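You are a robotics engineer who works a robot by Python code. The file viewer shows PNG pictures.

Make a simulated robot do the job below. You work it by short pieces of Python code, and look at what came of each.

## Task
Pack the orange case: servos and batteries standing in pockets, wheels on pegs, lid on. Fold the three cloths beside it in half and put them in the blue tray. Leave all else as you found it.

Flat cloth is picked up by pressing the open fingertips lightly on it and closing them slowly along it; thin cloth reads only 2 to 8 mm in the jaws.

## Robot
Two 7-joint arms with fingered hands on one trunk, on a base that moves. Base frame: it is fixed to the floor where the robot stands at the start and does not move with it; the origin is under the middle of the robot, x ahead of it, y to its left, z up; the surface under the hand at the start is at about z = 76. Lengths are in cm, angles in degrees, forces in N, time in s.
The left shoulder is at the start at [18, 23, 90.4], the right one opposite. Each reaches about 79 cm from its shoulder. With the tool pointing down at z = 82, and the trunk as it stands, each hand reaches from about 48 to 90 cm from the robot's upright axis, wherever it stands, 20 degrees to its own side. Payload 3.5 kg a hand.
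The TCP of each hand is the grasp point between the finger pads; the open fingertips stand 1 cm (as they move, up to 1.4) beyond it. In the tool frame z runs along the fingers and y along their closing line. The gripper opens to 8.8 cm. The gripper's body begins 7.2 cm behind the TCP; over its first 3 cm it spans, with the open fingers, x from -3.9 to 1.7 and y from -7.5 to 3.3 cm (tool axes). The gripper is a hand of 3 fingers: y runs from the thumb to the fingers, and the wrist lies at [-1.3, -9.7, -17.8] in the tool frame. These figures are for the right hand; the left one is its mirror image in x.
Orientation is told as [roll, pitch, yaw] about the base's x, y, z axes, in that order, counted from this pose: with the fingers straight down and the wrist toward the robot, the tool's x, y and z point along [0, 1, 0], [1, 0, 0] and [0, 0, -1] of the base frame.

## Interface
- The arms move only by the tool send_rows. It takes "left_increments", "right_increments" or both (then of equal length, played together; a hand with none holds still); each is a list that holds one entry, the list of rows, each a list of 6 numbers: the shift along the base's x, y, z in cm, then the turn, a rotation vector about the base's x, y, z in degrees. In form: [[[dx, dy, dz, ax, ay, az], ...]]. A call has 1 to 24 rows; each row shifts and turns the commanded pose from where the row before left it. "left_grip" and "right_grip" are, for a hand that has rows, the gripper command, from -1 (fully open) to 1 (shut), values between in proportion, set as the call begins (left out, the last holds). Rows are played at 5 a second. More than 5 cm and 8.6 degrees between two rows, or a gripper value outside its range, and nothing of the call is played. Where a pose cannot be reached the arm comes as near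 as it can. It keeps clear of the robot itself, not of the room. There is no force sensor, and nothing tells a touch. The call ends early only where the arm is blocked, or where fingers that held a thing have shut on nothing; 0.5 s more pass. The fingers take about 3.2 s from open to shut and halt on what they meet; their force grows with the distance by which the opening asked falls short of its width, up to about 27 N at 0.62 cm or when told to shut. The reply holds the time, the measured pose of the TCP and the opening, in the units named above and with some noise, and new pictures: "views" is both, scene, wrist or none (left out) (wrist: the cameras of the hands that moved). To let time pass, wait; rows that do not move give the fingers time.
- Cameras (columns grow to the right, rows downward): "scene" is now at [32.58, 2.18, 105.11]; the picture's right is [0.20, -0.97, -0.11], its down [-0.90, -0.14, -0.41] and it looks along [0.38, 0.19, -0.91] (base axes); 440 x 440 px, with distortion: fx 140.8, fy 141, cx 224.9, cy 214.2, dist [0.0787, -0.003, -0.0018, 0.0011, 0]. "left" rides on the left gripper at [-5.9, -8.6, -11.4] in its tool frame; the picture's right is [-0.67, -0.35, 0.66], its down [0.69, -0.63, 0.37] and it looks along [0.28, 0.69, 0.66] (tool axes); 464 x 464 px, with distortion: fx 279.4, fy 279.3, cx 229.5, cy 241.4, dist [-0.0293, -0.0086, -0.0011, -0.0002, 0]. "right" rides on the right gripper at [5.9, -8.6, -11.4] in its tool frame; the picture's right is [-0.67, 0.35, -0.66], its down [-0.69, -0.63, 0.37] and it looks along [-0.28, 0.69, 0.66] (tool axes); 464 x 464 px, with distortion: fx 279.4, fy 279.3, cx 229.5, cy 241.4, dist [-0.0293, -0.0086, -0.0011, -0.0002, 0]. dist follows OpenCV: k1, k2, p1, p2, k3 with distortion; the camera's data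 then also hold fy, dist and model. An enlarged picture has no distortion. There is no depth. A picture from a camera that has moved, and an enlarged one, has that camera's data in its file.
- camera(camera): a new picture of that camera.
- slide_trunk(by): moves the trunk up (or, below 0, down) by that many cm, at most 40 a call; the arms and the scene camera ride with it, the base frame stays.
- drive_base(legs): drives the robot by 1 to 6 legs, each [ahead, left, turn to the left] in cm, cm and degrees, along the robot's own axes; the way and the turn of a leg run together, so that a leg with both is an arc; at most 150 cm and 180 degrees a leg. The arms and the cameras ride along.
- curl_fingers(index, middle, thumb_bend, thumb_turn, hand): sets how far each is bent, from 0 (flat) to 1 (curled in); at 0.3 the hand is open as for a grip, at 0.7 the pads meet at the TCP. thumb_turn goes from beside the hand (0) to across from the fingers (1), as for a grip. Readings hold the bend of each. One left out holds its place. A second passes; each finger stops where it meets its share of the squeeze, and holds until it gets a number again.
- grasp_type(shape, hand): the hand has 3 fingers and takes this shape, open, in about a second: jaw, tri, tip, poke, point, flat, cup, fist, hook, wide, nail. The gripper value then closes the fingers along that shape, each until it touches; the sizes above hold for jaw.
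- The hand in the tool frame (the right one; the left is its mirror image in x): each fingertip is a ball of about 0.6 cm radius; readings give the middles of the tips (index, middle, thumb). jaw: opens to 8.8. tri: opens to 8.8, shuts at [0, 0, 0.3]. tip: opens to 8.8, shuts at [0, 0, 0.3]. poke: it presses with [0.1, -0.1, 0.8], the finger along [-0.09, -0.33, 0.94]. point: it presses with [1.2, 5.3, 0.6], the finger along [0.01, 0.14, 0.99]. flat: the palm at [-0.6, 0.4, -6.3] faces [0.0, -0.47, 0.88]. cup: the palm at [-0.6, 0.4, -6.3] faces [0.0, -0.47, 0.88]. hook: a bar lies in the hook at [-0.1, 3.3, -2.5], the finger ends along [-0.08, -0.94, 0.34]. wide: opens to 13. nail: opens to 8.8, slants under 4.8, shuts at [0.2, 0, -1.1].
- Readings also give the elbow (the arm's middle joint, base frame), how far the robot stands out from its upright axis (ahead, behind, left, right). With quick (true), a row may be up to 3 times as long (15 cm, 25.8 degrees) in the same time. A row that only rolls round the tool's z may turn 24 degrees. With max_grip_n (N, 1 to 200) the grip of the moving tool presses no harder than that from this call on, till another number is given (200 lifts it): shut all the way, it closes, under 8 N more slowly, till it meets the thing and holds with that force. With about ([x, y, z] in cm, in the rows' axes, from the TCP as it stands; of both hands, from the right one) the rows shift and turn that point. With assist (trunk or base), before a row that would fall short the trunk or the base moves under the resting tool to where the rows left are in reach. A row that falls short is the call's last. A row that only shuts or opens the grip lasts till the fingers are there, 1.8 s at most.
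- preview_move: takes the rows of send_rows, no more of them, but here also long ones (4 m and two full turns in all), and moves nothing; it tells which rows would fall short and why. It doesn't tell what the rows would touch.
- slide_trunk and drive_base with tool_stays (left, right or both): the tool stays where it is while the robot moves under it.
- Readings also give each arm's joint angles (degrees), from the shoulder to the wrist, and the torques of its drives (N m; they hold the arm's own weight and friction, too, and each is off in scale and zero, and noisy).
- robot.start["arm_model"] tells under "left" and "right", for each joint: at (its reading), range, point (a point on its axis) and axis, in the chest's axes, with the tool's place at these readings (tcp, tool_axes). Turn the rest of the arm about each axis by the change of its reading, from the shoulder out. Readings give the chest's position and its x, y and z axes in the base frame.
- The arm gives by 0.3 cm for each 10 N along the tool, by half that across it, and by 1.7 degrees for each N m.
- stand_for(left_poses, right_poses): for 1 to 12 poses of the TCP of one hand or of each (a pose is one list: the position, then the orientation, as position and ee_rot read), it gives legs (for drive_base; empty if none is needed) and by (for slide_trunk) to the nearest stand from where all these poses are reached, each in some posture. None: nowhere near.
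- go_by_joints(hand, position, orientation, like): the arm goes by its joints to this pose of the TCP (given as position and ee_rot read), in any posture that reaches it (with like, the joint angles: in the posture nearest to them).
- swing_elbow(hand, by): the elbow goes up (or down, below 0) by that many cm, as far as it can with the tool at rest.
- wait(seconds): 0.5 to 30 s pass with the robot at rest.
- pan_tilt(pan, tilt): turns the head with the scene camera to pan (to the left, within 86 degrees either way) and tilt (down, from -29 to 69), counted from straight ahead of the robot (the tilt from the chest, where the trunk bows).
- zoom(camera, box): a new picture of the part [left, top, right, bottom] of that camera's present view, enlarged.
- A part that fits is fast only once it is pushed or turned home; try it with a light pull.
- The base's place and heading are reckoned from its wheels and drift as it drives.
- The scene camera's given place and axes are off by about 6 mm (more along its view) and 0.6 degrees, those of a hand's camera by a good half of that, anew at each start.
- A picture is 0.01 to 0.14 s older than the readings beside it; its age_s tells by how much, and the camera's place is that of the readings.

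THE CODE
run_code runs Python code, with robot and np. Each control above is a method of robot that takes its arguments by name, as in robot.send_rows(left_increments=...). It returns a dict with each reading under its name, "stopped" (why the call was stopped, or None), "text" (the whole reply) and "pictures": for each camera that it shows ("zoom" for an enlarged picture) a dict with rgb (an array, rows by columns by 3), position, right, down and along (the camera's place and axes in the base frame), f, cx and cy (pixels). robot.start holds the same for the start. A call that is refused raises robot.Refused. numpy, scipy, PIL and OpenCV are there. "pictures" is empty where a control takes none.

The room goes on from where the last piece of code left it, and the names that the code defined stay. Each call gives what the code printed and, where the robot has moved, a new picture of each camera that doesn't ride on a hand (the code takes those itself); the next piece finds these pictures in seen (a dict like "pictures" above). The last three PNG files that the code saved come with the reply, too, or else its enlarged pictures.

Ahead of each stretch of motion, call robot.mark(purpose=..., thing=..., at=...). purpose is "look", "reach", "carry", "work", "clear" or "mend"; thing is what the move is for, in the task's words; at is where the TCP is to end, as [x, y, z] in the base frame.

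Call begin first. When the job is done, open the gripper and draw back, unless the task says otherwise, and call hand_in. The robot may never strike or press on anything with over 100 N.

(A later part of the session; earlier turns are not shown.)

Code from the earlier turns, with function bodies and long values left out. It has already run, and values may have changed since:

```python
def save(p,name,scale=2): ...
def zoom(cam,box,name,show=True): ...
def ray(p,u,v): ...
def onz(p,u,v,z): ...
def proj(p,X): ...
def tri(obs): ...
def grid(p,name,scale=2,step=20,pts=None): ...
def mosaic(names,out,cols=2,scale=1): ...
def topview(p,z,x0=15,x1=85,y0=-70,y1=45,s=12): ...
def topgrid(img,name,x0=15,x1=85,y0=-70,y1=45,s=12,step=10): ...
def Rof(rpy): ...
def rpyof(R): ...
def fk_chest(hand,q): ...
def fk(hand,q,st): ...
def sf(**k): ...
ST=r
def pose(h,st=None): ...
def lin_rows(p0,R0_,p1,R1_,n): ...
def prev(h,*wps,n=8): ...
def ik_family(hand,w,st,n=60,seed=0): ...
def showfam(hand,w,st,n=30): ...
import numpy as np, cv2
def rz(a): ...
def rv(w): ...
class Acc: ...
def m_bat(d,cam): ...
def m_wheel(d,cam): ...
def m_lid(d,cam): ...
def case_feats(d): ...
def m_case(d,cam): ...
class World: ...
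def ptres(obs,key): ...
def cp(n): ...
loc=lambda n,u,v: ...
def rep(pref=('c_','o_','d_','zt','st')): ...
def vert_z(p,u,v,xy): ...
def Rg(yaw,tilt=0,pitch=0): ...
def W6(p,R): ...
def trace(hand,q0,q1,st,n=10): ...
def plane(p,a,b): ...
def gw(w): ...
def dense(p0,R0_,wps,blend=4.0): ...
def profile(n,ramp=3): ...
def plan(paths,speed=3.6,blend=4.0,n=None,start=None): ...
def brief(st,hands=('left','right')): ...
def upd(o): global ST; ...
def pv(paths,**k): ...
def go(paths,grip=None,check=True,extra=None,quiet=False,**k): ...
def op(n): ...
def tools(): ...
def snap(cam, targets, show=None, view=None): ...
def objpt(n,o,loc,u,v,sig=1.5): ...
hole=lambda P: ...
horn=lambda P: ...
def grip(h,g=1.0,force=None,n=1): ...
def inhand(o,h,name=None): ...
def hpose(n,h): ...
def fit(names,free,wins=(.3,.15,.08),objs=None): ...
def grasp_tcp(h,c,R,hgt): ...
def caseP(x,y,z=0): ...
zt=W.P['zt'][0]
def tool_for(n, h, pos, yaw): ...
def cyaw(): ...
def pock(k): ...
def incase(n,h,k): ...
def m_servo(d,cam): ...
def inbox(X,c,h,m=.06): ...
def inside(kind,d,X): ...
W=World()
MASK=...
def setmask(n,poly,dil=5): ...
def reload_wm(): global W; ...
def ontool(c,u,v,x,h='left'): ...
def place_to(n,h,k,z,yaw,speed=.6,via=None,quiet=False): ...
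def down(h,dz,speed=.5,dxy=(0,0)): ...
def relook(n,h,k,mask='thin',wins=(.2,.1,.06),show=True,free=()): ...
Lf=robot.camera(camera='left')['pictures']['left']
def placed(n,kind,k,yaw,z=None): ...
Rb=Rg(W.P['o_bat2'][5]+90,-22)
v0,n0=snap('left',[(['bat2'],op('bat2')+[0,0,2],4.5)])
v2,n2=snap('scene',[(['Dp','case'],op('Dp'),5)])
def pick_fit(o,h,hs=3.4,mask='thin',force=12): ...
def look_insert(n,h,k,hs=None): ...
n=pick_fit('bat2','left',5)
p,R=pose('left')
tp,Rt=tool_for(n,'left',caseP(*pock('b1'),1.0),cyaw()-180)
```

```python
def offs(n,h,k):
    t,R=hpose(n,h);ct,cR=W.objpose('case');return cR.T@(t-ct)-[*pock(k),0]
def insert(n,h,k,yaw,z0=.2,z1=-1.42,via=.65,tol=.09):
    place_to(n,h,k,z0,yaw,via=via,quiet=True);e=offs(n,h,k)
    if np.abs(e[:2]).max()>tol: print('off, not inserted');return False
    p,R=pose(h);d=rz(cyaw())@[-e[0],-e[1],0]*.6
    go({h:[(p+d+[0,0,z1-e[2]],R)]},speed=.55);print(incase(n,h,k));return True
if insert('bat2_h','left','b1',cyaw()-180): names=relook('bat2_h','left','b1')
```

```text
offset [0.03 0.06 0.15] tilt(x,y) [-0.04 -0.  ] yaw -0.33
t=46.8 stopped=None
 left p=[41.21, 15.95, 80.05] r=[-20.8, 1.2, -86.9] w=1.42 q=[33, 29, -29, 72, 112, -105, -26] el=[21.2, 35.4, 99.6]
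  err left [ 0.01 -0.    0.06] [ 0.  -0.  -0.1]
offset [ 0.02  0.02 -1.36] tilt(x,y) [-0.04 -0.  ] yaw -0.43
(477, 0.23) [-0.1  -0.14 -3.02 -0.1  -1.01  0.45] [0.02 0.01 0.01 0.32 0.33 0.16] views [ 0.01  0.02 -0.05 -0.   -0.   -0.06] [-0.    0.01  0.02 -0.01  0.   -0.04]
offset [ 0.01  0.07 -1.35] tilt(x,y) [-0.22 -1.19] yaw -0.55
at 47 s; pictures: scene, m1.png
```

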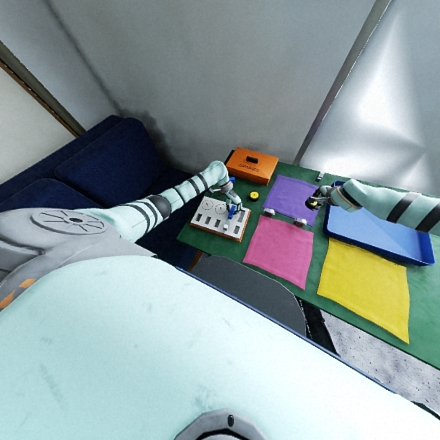

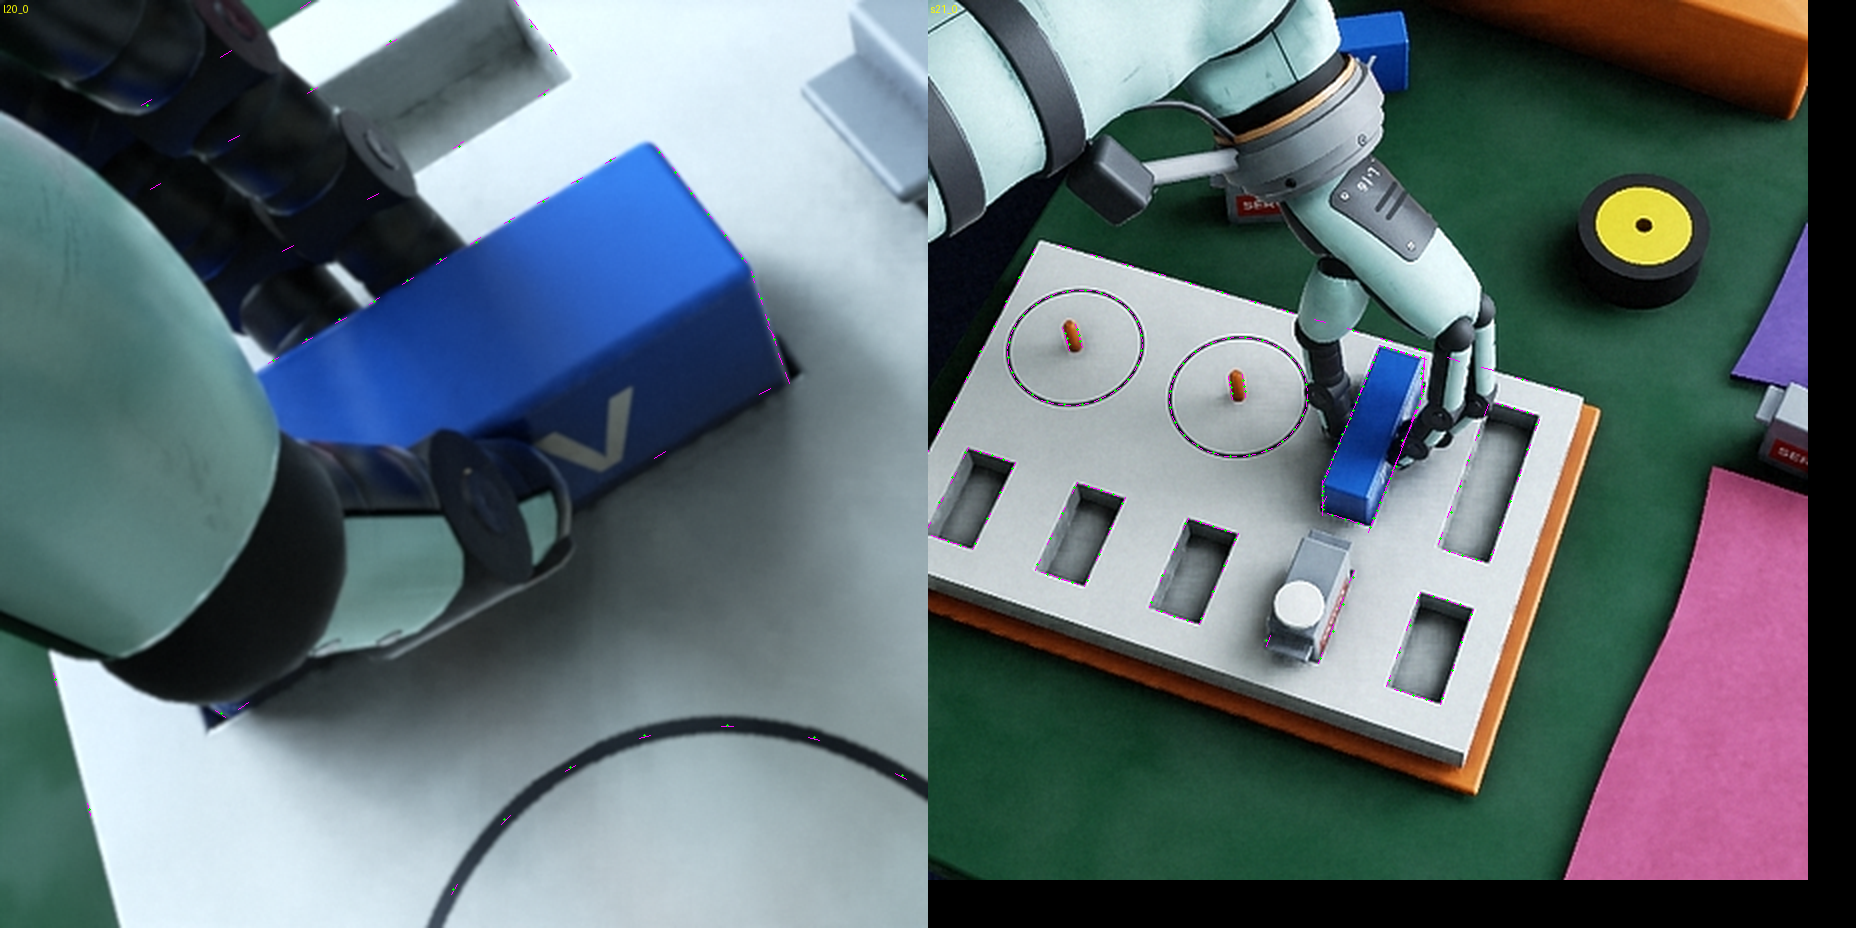

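```python
def release(h,w=3.2,thing='part'):
    p,R=pose(h);robot.mark(purpose='clear',thing=thing,at=list(map(float,p+[0,0,4.5])));grip(h,gw(w))
def reach_part(o,h,yaw,tilt,thing,hgt=2.75,w=3.8,mid=None,lift=4.5,run=True):
    p,R=pose(h);Rb=Rg(yaw,tilt);tp=grasp_tcp(h,op(o),Rb,hgt)
    path={h:[(p+[0,0,lift],R)]+(mid or [])+[(tp+[0,0,5],Rb),(tp,Rb)]}
    if not run: return pv(path,blend=3)
    robot.mark(purpose='reach',thing=thing,at=list(map(float,tp)))
    go(path,blend=3)
    v0,n0=snap(h,[([o],op(o)+[0,0,2],4.5)]);setmask(n0[0],MASK['thin'],3)
    X=op(o).copy();print(fit(n0,['o_'+o],wins=(.3,.15,.08)),'moved by',op(o)-X);W.draw(n0,'m3.png');return n0
print(reach_part('bat1','left',31.6,0,'battery',run=False))
release('left',3.5,'battery');placed('bat2p','bat','b1',cyaw())
reach_part('bat1','left',31.6,0,'second battery')
```

```text
(24, 'every row is in reach')
t=48.1 stopped=None
 left p=[41.22, 15.94, 80.09] r=[-20.8, 1.2, -86.8] w=3.29 q=[33, 29, -29, 72, 112, -105, -26] el=[21.2, 35.4, 99.6] [[-0.49, 2.3, 0.39], [0.95, 2.35, 0.46], [0.0, -2.35, 0.26]]
t=53.2 stopped=None
 left p=[60.31, 26.26, 78.97] r=[0.4, -0.2, 31.5] w=3.29 q=[39, 20, -24, 61, 22, -78, 82] el=[23.9, 30.7, 99.8]
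  err left [-0.08 -0.01 -0.07] [ 0.45  0.04 -0.1 ]
(33, 0.16) moved by [-0.02  0.01  0.  ]
at 53 s; pictures: scene, m3.png
```

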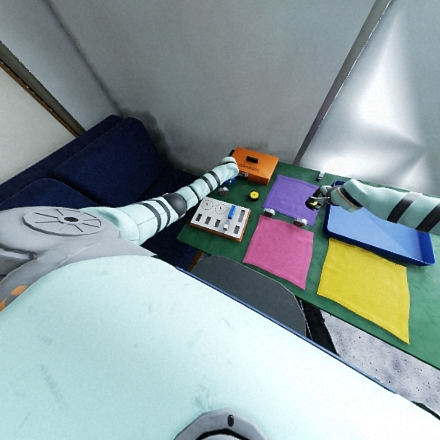

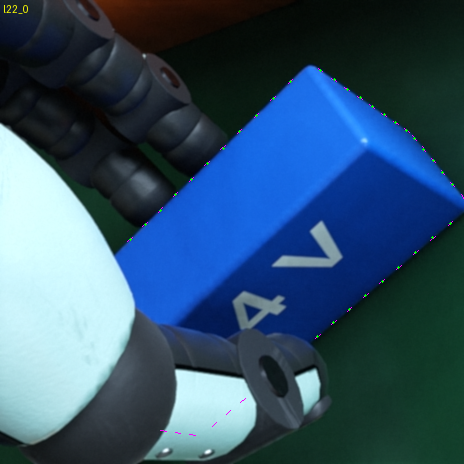

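```python
def carry(n,h,k,yaw,thing,mid=None,lift=6.5,hover=1.0,other=None):
    p,R=pose(h);tp,Rt=tool_for(n,h,caseP(*pock(k),hover),yaw)
    robot.mark(purpose='carry',thing=thing,at=list(map(float,tp-[0,0,hover+1.4])))
    paths={h:[(p+[0,0,lift],R)]+(mid or [])+[(tp+[0,0,3.8],Rt),(tp,Rt)]};paths.update(other or {})
    go(paths,speed=3.8,blend=3)
n=pick_fit('bat1','left',5.5)
carry(n,'left','b2',cyaw()-180,'battery')
names=relook(n,'left','b2',wins=(.3,.15,.08,.05))
```

```text
t=54.7 stopped=None
 left p=[60.3, 26.27, 78.95] r=[0.3, -0.2, 31.5] w=1.66 q=[39, 20, -24, 61, 22, -78, 82] el=[23.9, 30.7, 99.8] [[-0.41, 1.28, 0.23], [0.94, 1.28, 0.34], [-0.04, -1.47, 0.22]]
(80, 0.4) [-0.08 -0.09 -2.81  2.94  0.34  0.73] [0.01 0.01 0.02 0.3  0.24 0.19]
t=59.6 stopped=None
 left p=[41.75, 10.94, 82.19] r=[-0.4, 3.0, -86.4] w=1.61 q=[32, 35, -40, 94, 92, -81, -24] el=[20.1, 38.1, 100.2]
  err left [ 0.06  0.08 -0.  ] [0.24 0.37 0.18]
(401, 0.28) [-0.08  0.03 -2.82  1.7   0.12 -0.6 ] [0.01 0.02 0.02 0.37 0.3  0.26] views [ 0.    0.01 -0.04 -0.01  0.02 -0.02] [-0.    0.01  0.03 -0.   -0.   -0.06]
offset [ 0.06 -0.03  0.99] tilt(x,y) [ 0.56 -1.51] yaw -1.14
at 60 s; pictures: scene, m2.png, m1.png
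```

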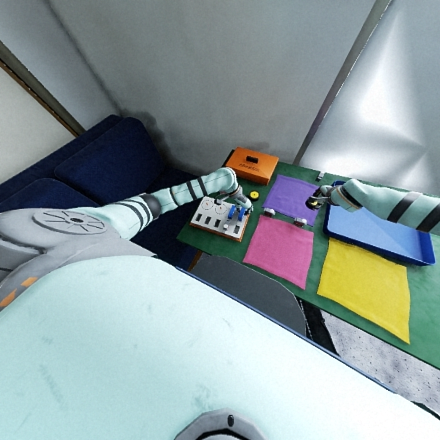

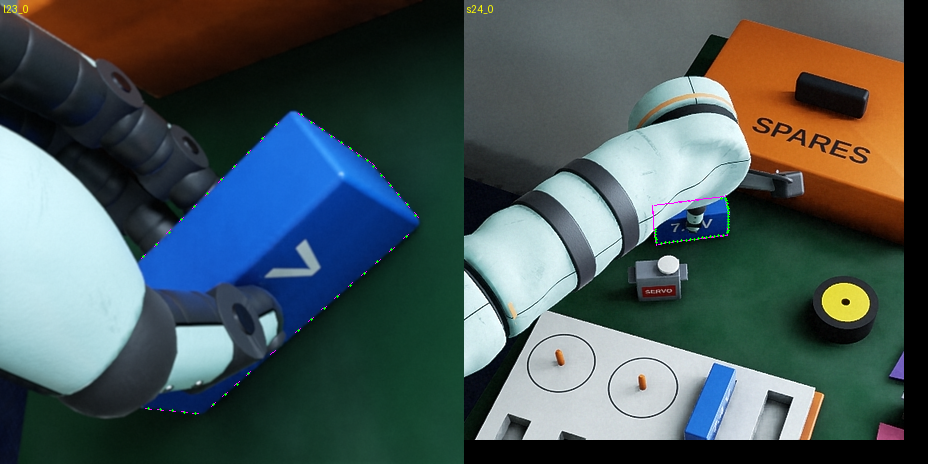

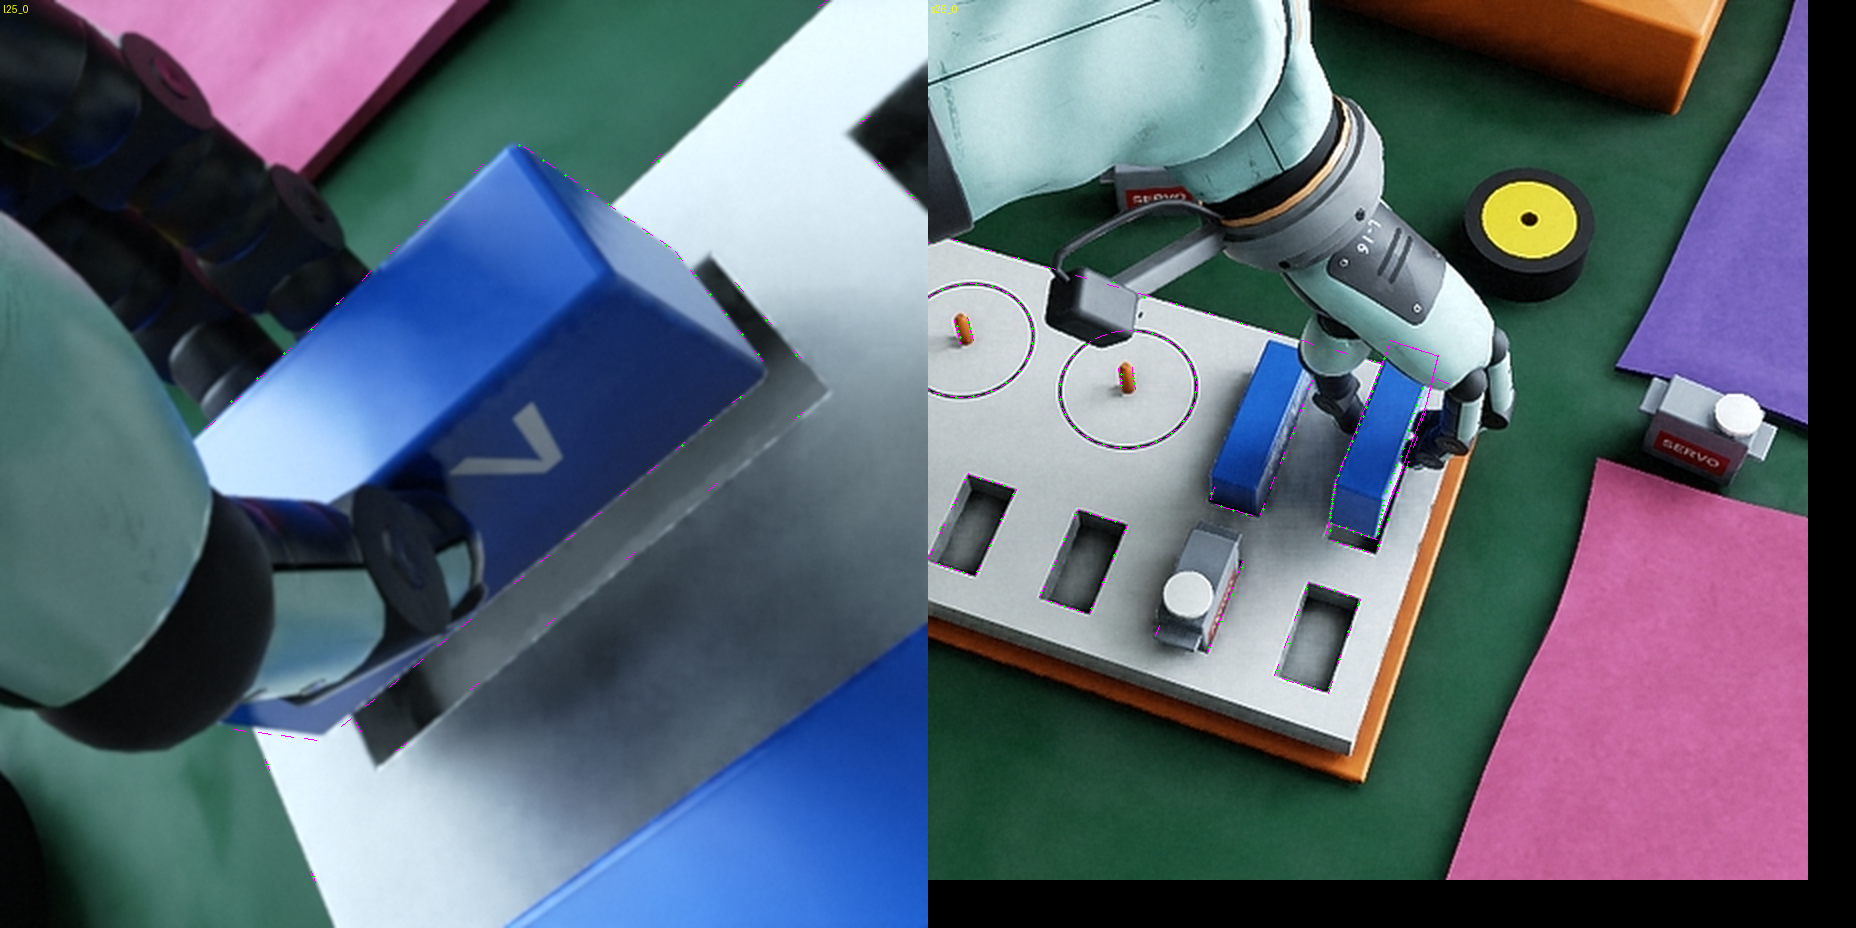

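```python
n='bat1_h';vs=['v_'+W.im[names[0]]['view'],'v_'+W.im[names[2]]['view']]
for win in(.25,.2,.15,.1):
    W.measure(names,win,thr=8);W.solve(free=['o_'+n]+vs,keys=[k for k in W.meas if k[0] in names],iters=3,c=4)
    print(win,incase(n,'left','b2'))
for q in(names[0],names[2]): print(np.round(W.res1((q,n),W.P),1))
W.draw([names[0]],'m1.png',scale=2)
```

```text
0.25 offset [ 0.06 -0.05  0.97] tilt(x,y) [ 0.61 -1.59] yaw -1.80
0.2 offset [ 0.06 -0.07  0.96] tilt(x,y) [ 0.67 -1.39] yaw -1.82
0.15 offset [ 0.06 -0.06  0.96] tilt(x,y) [ 0.66 -1.41] yaw -1.81
0.1 offset [ 0.06 -0.06  0.96] tilt(x,y) [ 0.66 -1.42] yaw -1.80
[-1.3 -0.9 -0.5  0.1  0.3  0.3  0.4  0.6  0.7  0.5  0.3  0.4 -0.8 -0.9 -0.9  0.3  0.4  0.6  0.3  0.3  0.5  0.4  0.5  0.4 -0.6 -0.7 -0.7 -0.6 -0.3  0.8  0.9
  0.9  0.9  0.3 -0.1  0.  -0.1  0.4  0.4  0.4  0.4 -0. ]
[ 3.7  2.4  0.5 -1.4 -0.3 -0.2 -0.   0.1  0.1  0.3  0.4  0.3  0.4  0.2 -0.  -0.  -0.   0.2 -0.1 -0.1 -0.1 -0.1 -0.1 -0.1  0.4  0.3  0.1  0.  -0.1 -0.2 -0.1
  0.4]
at 60 s; pictures: m1.png
```

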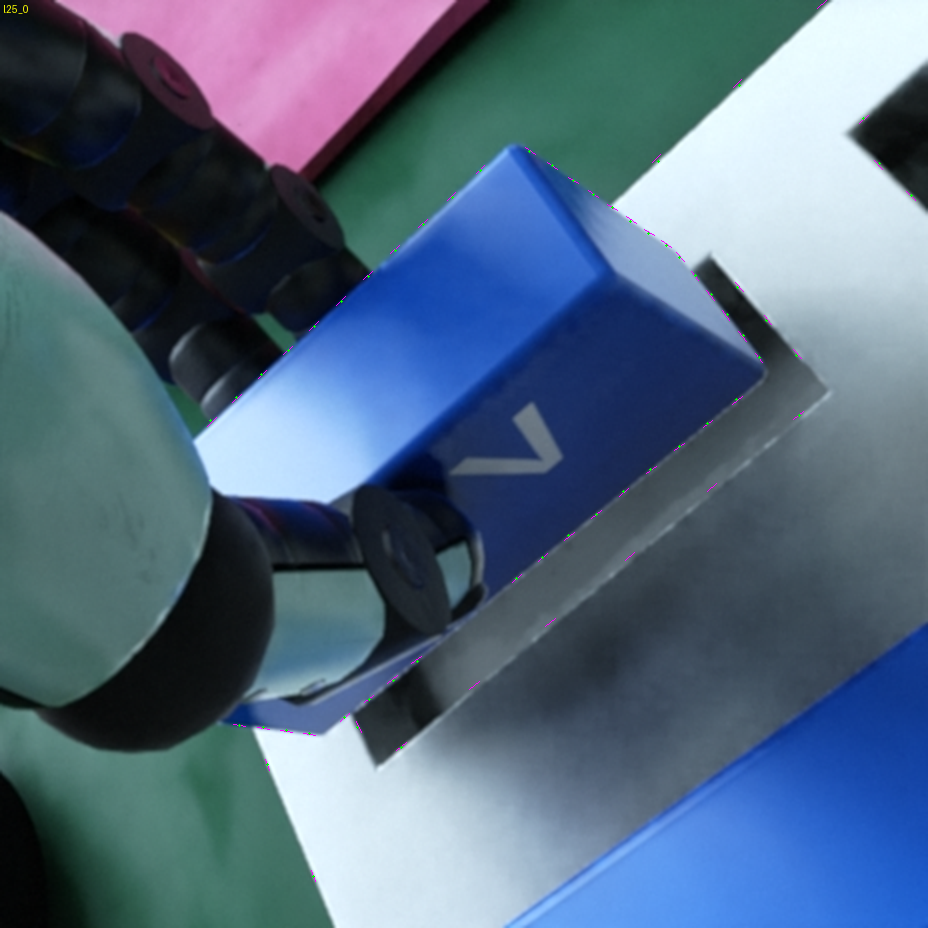

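```python
def fit(names,free,wins=(.3,.15,.08),objs=None):
    for i,win in enumerate(wins):
        W.measure(names,win,objs,thr=9);o=W.solve(free=free,keys=[k for k in W.meas if k[0] in names and (objs is None or k[1] in objs)],iters=3,c=3.5 if i<len(wins)-1 else 2)
    return o
if insert('bat1_h','left','b2',cyaw()-180): names=relook('bat1_h','left','b2')
```

```text
offset [ 0.01 -0.03  0.2 ] tilt(x,y) [-0.12 -0.21] yaw 0.06
t=62.6 stopped=None
 left p=[41.67, 10.98, 79.85] r=[0.5, 1.8, -84.5] w=1.63 q=[29, 34, -39, 92, 89, -77, -28] el=[18.9, 37.6, 99.1]
  err left [ 0.02 -0.06  0.04] [ 0.01 -0.1  -0.  ]
offset [ 0.03 -0.08 -1.38] tilt(x,y) [-0.22 -0.21] yaw 0.05
(338, 0.25) [-0.09  0.1  -2.8   2.31 -0.16 -1.22] [0.02 0.03 0.02 0.61 0.37 0.21] views [-0.03  0.02 -0.03  0.01 -0.   -0.01] [-0.    0.    0.03 -0.    0.   -0.05]
offset [ 0.02 -0.11 -1.33] tilt(x,y) [-0.05  0.31] yaw 0.10
at 63 s; pictures: scene, m1.png
```

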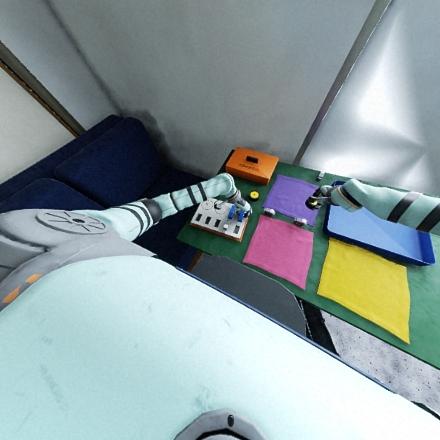

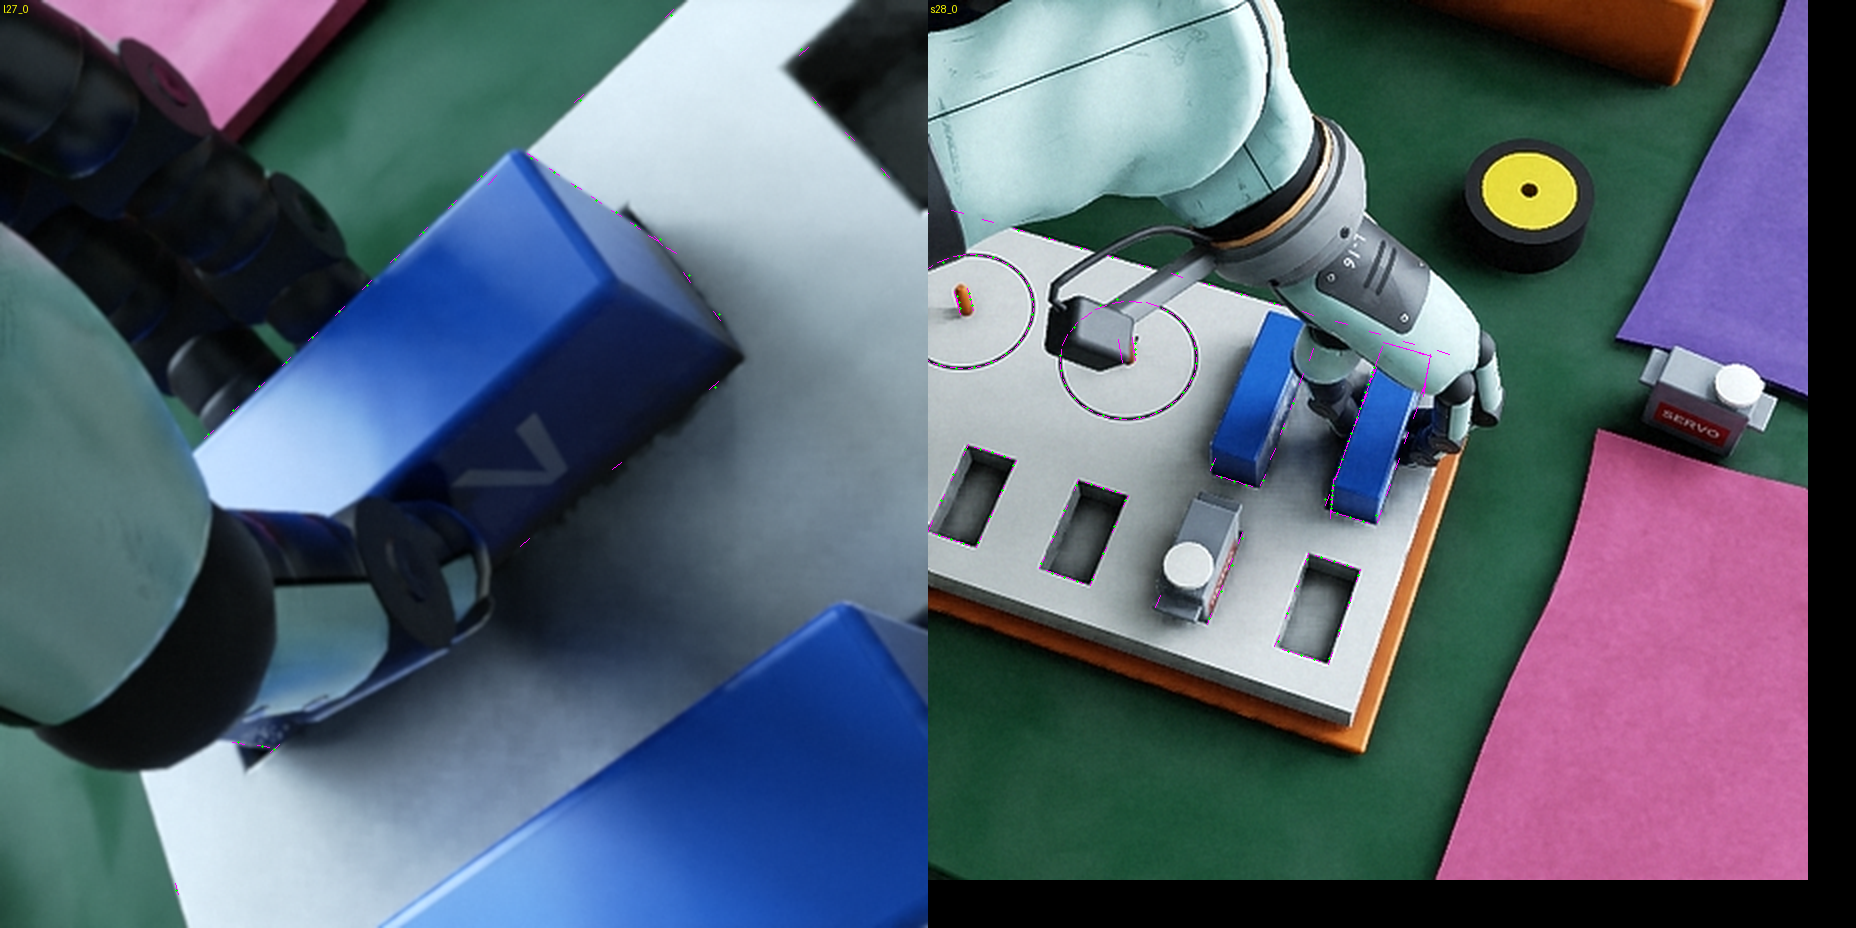

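```python
release('left',3.1,'battery');placed('bat1p','bat','b2',cyaw())
p,R=pose('left');go({'left':[(p+[0,0,3],R)]},speed=2,quiet=True)
c=op('W1');Rb=Rg(-10);tp=np.array([c[0],c[1],zt+1.8])-Rb@[.1,0,0]
robot.mark(purpose='reach',thing='near wheel',at=list(map(float,tp)))
p,R=pose('left')
go({'left':[(p+[3,0,2],Rg(-72)),(tp+[0,0,5.5],Rb),(tp,Rb)]},grip={'left':gw(7.8)},blend=3,speed=3.4)
v0,n0=snap('left',[(['W1'],op('W1')+[0,0,2],3.5)]);X=op('W1').copy()
print(fit(n0,['o_W1']),op('W1')-X,ST['left_fingertips']);W.draw(n0,'m1.png')
```

```text
t=63.8 stopped=None
 left p=[41.65, 10.97, 79.84] r=[0.4, 1.8, -84.5] w=3.05 q=[29, 34, -39, 92, 88, -77, -28] el=[18.9, 37.6, 99.1] [[-0.48, 2.14, 0.42], [1.05, 2.12, 0.36], [0.07, -2.26, 0.21]]
t=68.5 stopped=None
 left p=[56.26, 9.3, 77.7] r=[0.0, -0.2, -10.0] w=7.99 q=[36, 13, -33, 69, 28, -65, 48] el=[22.3, 27.2, 97.7]
  err left [-0.08 -0.09 -0.11] [-0.03 -0.2  -0.  ]
(40, 0.2) [-0.01 -0.01  0.  ] [[-0.51, 4.51, 0.36], [0.91, 4.52, 0.47], [0.09, -4.57, 0.18]]
at 68 s; pictures: scene, m1.png
```

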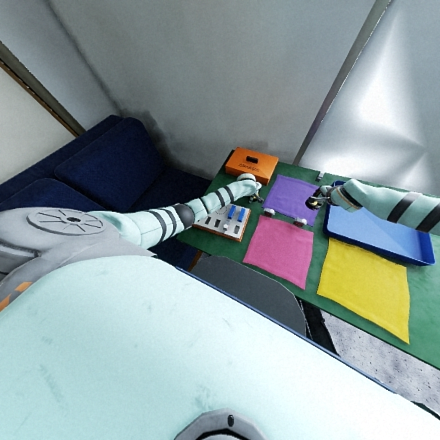

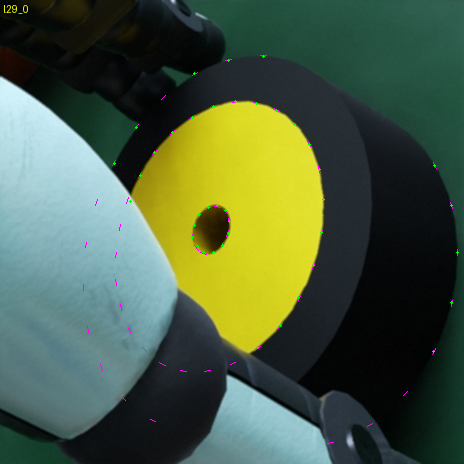

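```python
MASK['wheel']=[(0,490),(130,385),(250,352),(290,356),(300,440),(330,478),(380,520),(415,570),(438,615),(500,650),(560,680),(600,740),(560,790),(480,770),(400,722),(300,665),(210,622),(45,840),(40,930),(0,930)]
n=pick_fit('W1','left',4,mask='wheel')
carry(n,'left','g1',-30,'wheel',hover=2.5,lift=6.5)
names=relook(n,'left','g1',mask='wheel',wins=(.3,.15,.08,.05))
```

```text
t=71.1 stopped=None
 left p=[56.26, 9.29, 77.72] r=[0.0, -0.2, -10.0] w=5.04 q=[36, 13, -33, 69, 28, -65, 48] el=[22.2, 27.2, 97.7] [[-0.45, 3.07, 0.3], [0.94, 3.24, 0.29], [0.04, -3.17, 0.29]]
(59, 0.2) [ 0.14  0.24 -1.76 -0.36  0.04  0.  ] [0.05 0.02 0.05 0.46 0.36 0.  ]
t=74.2 stopped=None
 left p=[40.48, 29.85, 82.6] r=[0.1, 0.0, -39.9] w=5.04 q=[4, 50, -15, 107, 76, -64, -3] el=[6.5, 46.4, 101.5]
  err left [ 0.    0.09 -0.04] [-0.08  0.31  0.1 ]
(451, 0.17) [ 0.12  0.26 -1.75 -0.61  0.14  0.  ] [0.02 0.02 0.02 0.36 0.27 0.  ] views [ 0.01  0.01  0.01 -0.07 -0.02 -0.06] [-0.    0.    0.03 -0.    0.   -0.05]
offset [-0.01  0.11  2.46] tilt(x,y) [0.53 0.21] yaw -34.20
at 74 s; pictures: scene, m2.png, m1.png
```

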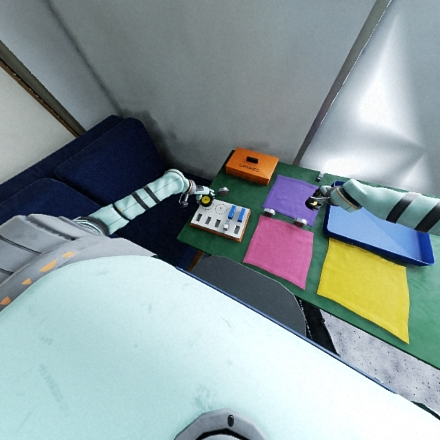

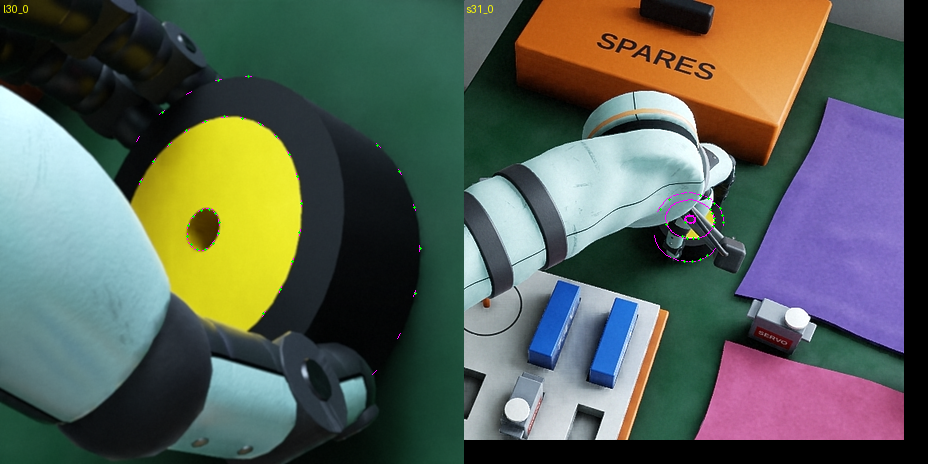

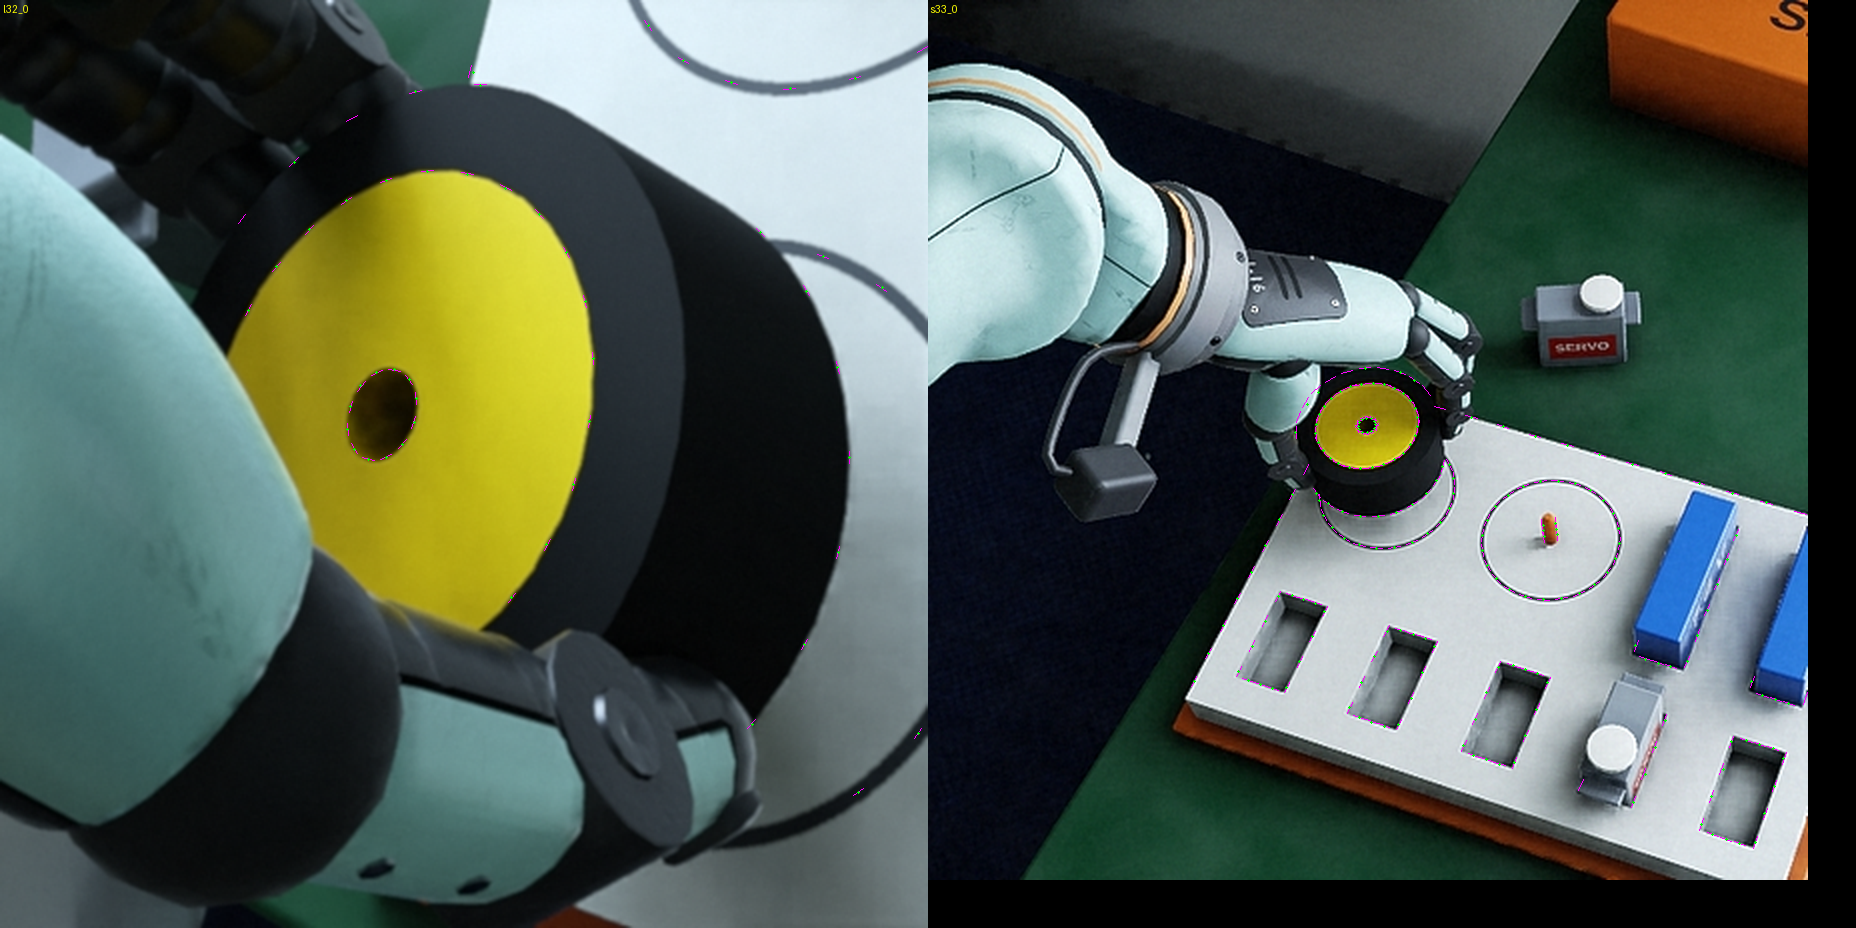

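```python
if insert('W1_h','left','g1',-30,z0=2.0,z1=.03,via=None): names=relook('W1_h','left','g1',mask='wheel')
```

```text
offset [0.03 0.03 2.04] tilt(x,y) [-0.17 -0.08] yaw -34.19
t=76.4 stopped=None
 left p=[40.47, 29.74, 80.2] r=[0.8, -0.3, -39.9] w=5.02 q=[4, 47, -16, 103, 74, -60, -7] el=[6.2, 45.5, 100.5]
  err left [-0.02 -0.    0.04] [0. 0. 0.]
offset [-0.    0.01  0.07] tilt(x,y) [-0.17 -0.08] yaw -34.19
(439, 0.26) [ 0.09  0.31 -1.72 -0.25  0.46  0.  ] [0.02 0.02 0.02 0.37 0.28 0.  ] views [ 0.    0.01  0.02 -0.11  0.01 -0.06] [-0.    0.    0.04 -0.   -0.   -0.06]
offset [0.   0.07 0.09] tilt(x,y) [-0.11 -0.56] yaw -34.19
at 76 s; pictures: scene, m1.png
```

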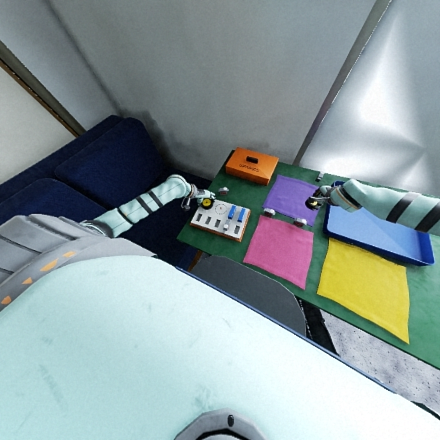

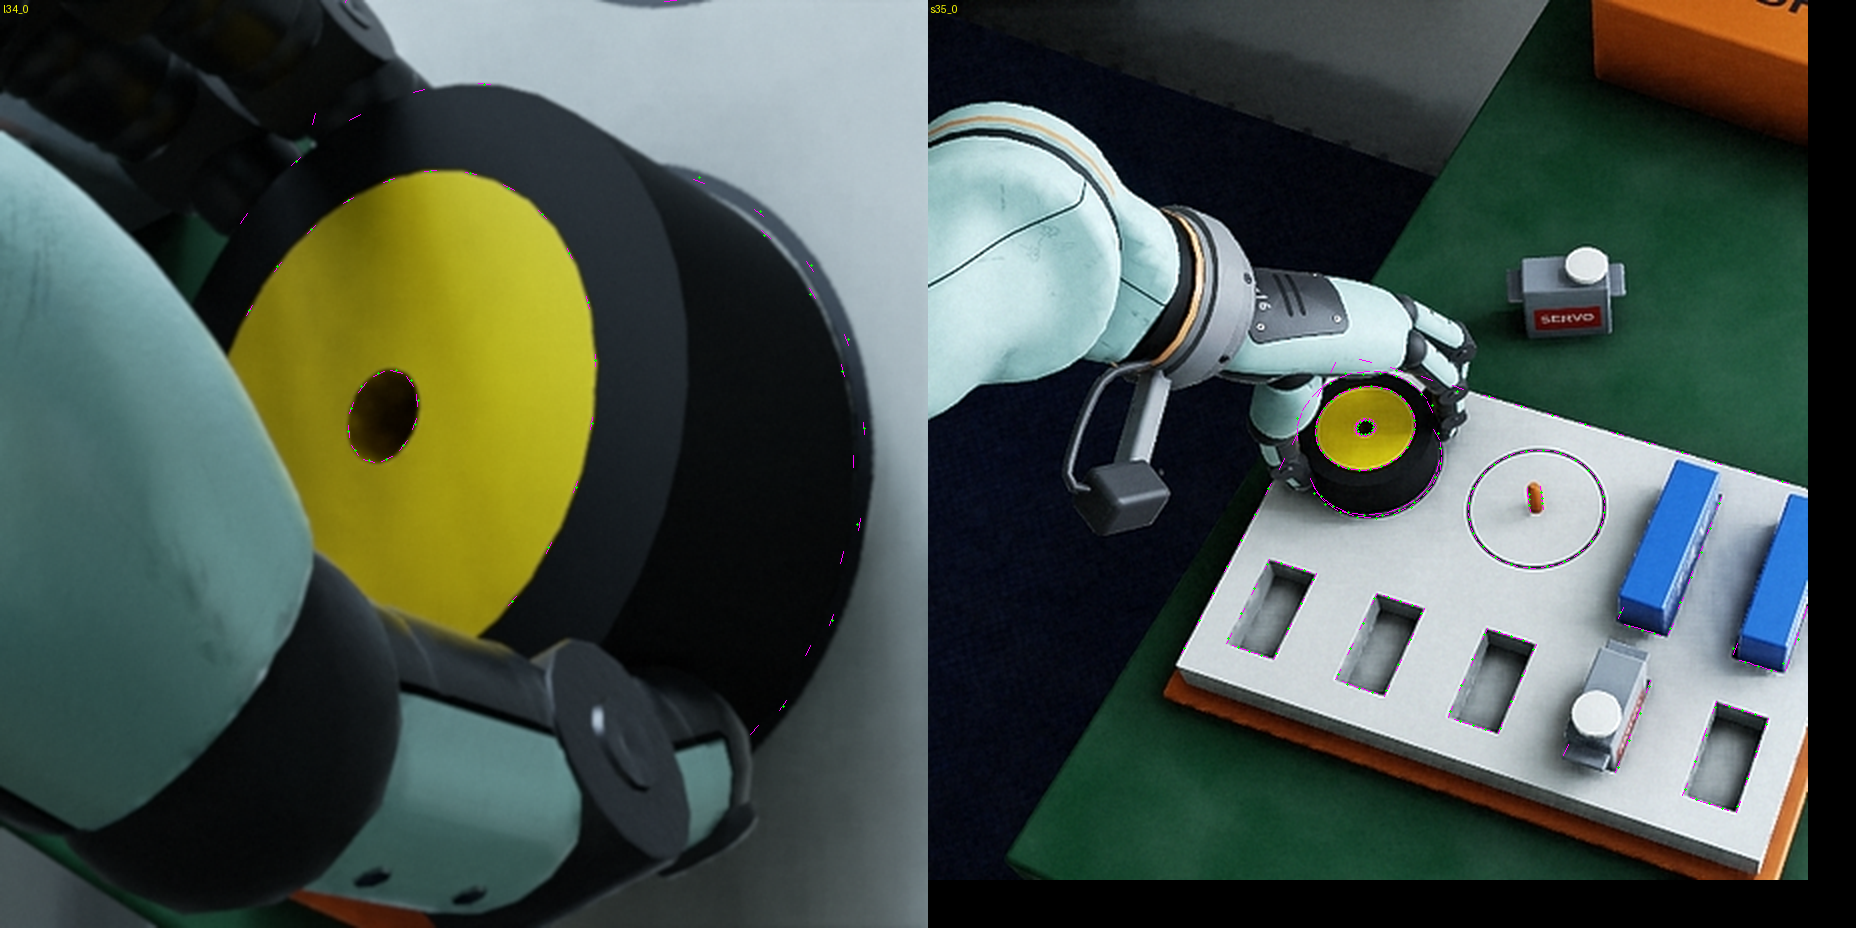

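```python
release('left',7.0,'wheel');placed('W1p','wheel','g1',0,z=W.P['o_case'][2])
p,R=pose('left');go({'left':[(p+[0,0,2.6],R)]},speed=2,quiet=True)
def reach_part(o,h,yaw,tilt,thing,hgt=2.8,w=None,mid=None,lift=4.5,run=True,other=None,up=5):
    p,R=pose(h);Rb=Rg(yaw,tilt);tp=grasp_tcp(h,op(o),Rb,hgt)
    path={h:([(p+[0,0,lift],R)] if lift else [])+(mid or [])+[(tp+[0,0,up],Rb),(tp,Rb)]};path.update(other or {})
    if not run: return pv(path,blend=3)
    robot.mark(purpose='reach',thing=thing,at=list(map(float,tp)))
    go(path,blend=3,grip={h:gw(w)} if w else None)
    v0,n0=snap(h,[([o],op(o)+[0,0,2],4)]);setmask(n0[0],MASK['thin'],3)
    X=op(o).copy();print(fit(n0,['o_'+o],wins=(.3,.15,.08)),'moved by',op(o)-X);W.draw(n0,'m3.png');return n0
reach_part('A','left',27.1,0,'servo',w=3.7,lift=0,mid=[(np.array([44,29,84.5]),Rg(-20))],up=5.3)
```

```text
t=77.5 stopped=None
 left p=[40.52, 29.77, 80.18] r=[0.8, -0.3, -39.9] w=7.03 q=[4, 47, -16, 103, 74, -60, -7] el=[6.3, 45.5, 100.5] [[-0.47, 4.0, 0.44], [0.87, 4.02, 0.32], [-0.03, -4.17, 0.33]]
t=81.8 stopped=None
 left p=[52.43, 25.99, 79.12] r=[0.3, 0.0, 26.8] w=3.67 q=[22, 19, -17, 86, 20, -86, 76] el=[15.8, 32.1, 95.1]
  err left [-0.08  0.    0.03] [ 0.27  0.14 -0.3 ]
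(67, 0.22) moved by [-0.02 -0.02  0.  ]
at 82 s; pictures: scene, m3.png
```

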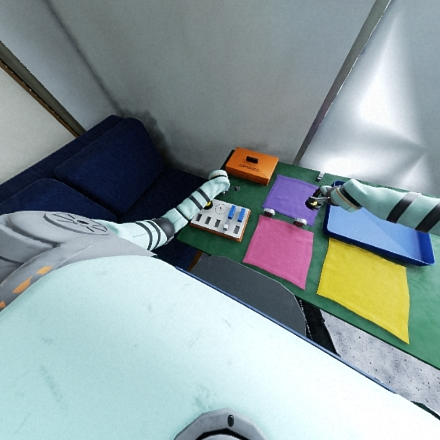

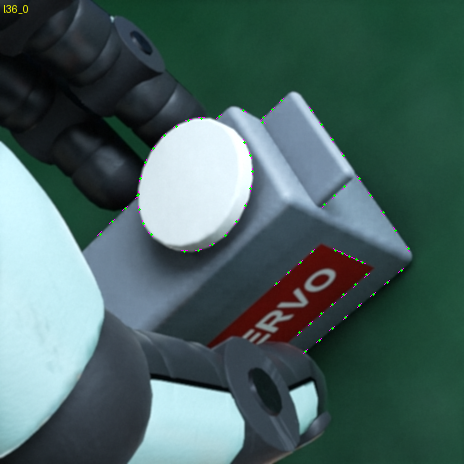

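```python
n=pick_fit('A','left',3.8)
carry(n,'left','p1',cyaw()-180,'servo')
names=relook(n,'left','p1',wins=(.3,.15,.08,.05))
```

```text
t=83.5 stopped=None
 left p=[52.47, 25.99, 79.1] r=[0.3, 0.0, 26.8] w=1.42 q=[22, 19, -17, 86, 20, -86, 76] el=[15.9, 32.1, 95.1] [[-0.5, 1.17, 0.41], [0.88, 1.3, 0.3], [0.06, -1.46, 0.18]]
(153, 0.45) [-0.11 -0.12 -3.03  2.22  0.29 -1.22] [0.01 0.01 0.02 0.19 0.19 0.22]
t=88.2 stopped=None
 left p=[32.31, 30.15, 82.44] r=[-0.5, 2.2, -84.3] w=1.39 q=[2, 55, -15, 107, 108, -84, -44] el=[5.6, 48.2, 103.6]
  err left [-0.09 -0.04  0.03] [-0.07  0.51  0.18]
(442, 0.28) [-0.13  0.01 -3.01  2.29  0.33 -2.2 ] [0.01 0.01 0.01 0.17 0.17 0.2 ] views [ 0.01 -0.    0.01 -0.06  0.03 -0.01] [-0.    0.    0.04 -0.    0.   -0.04]
offset [-0.1  -0.16  1.04] tilt(x,y) [0.47 0.1 ] yaw -0.81
at 88 s; pictures: scene, m2.png, m1.png
```

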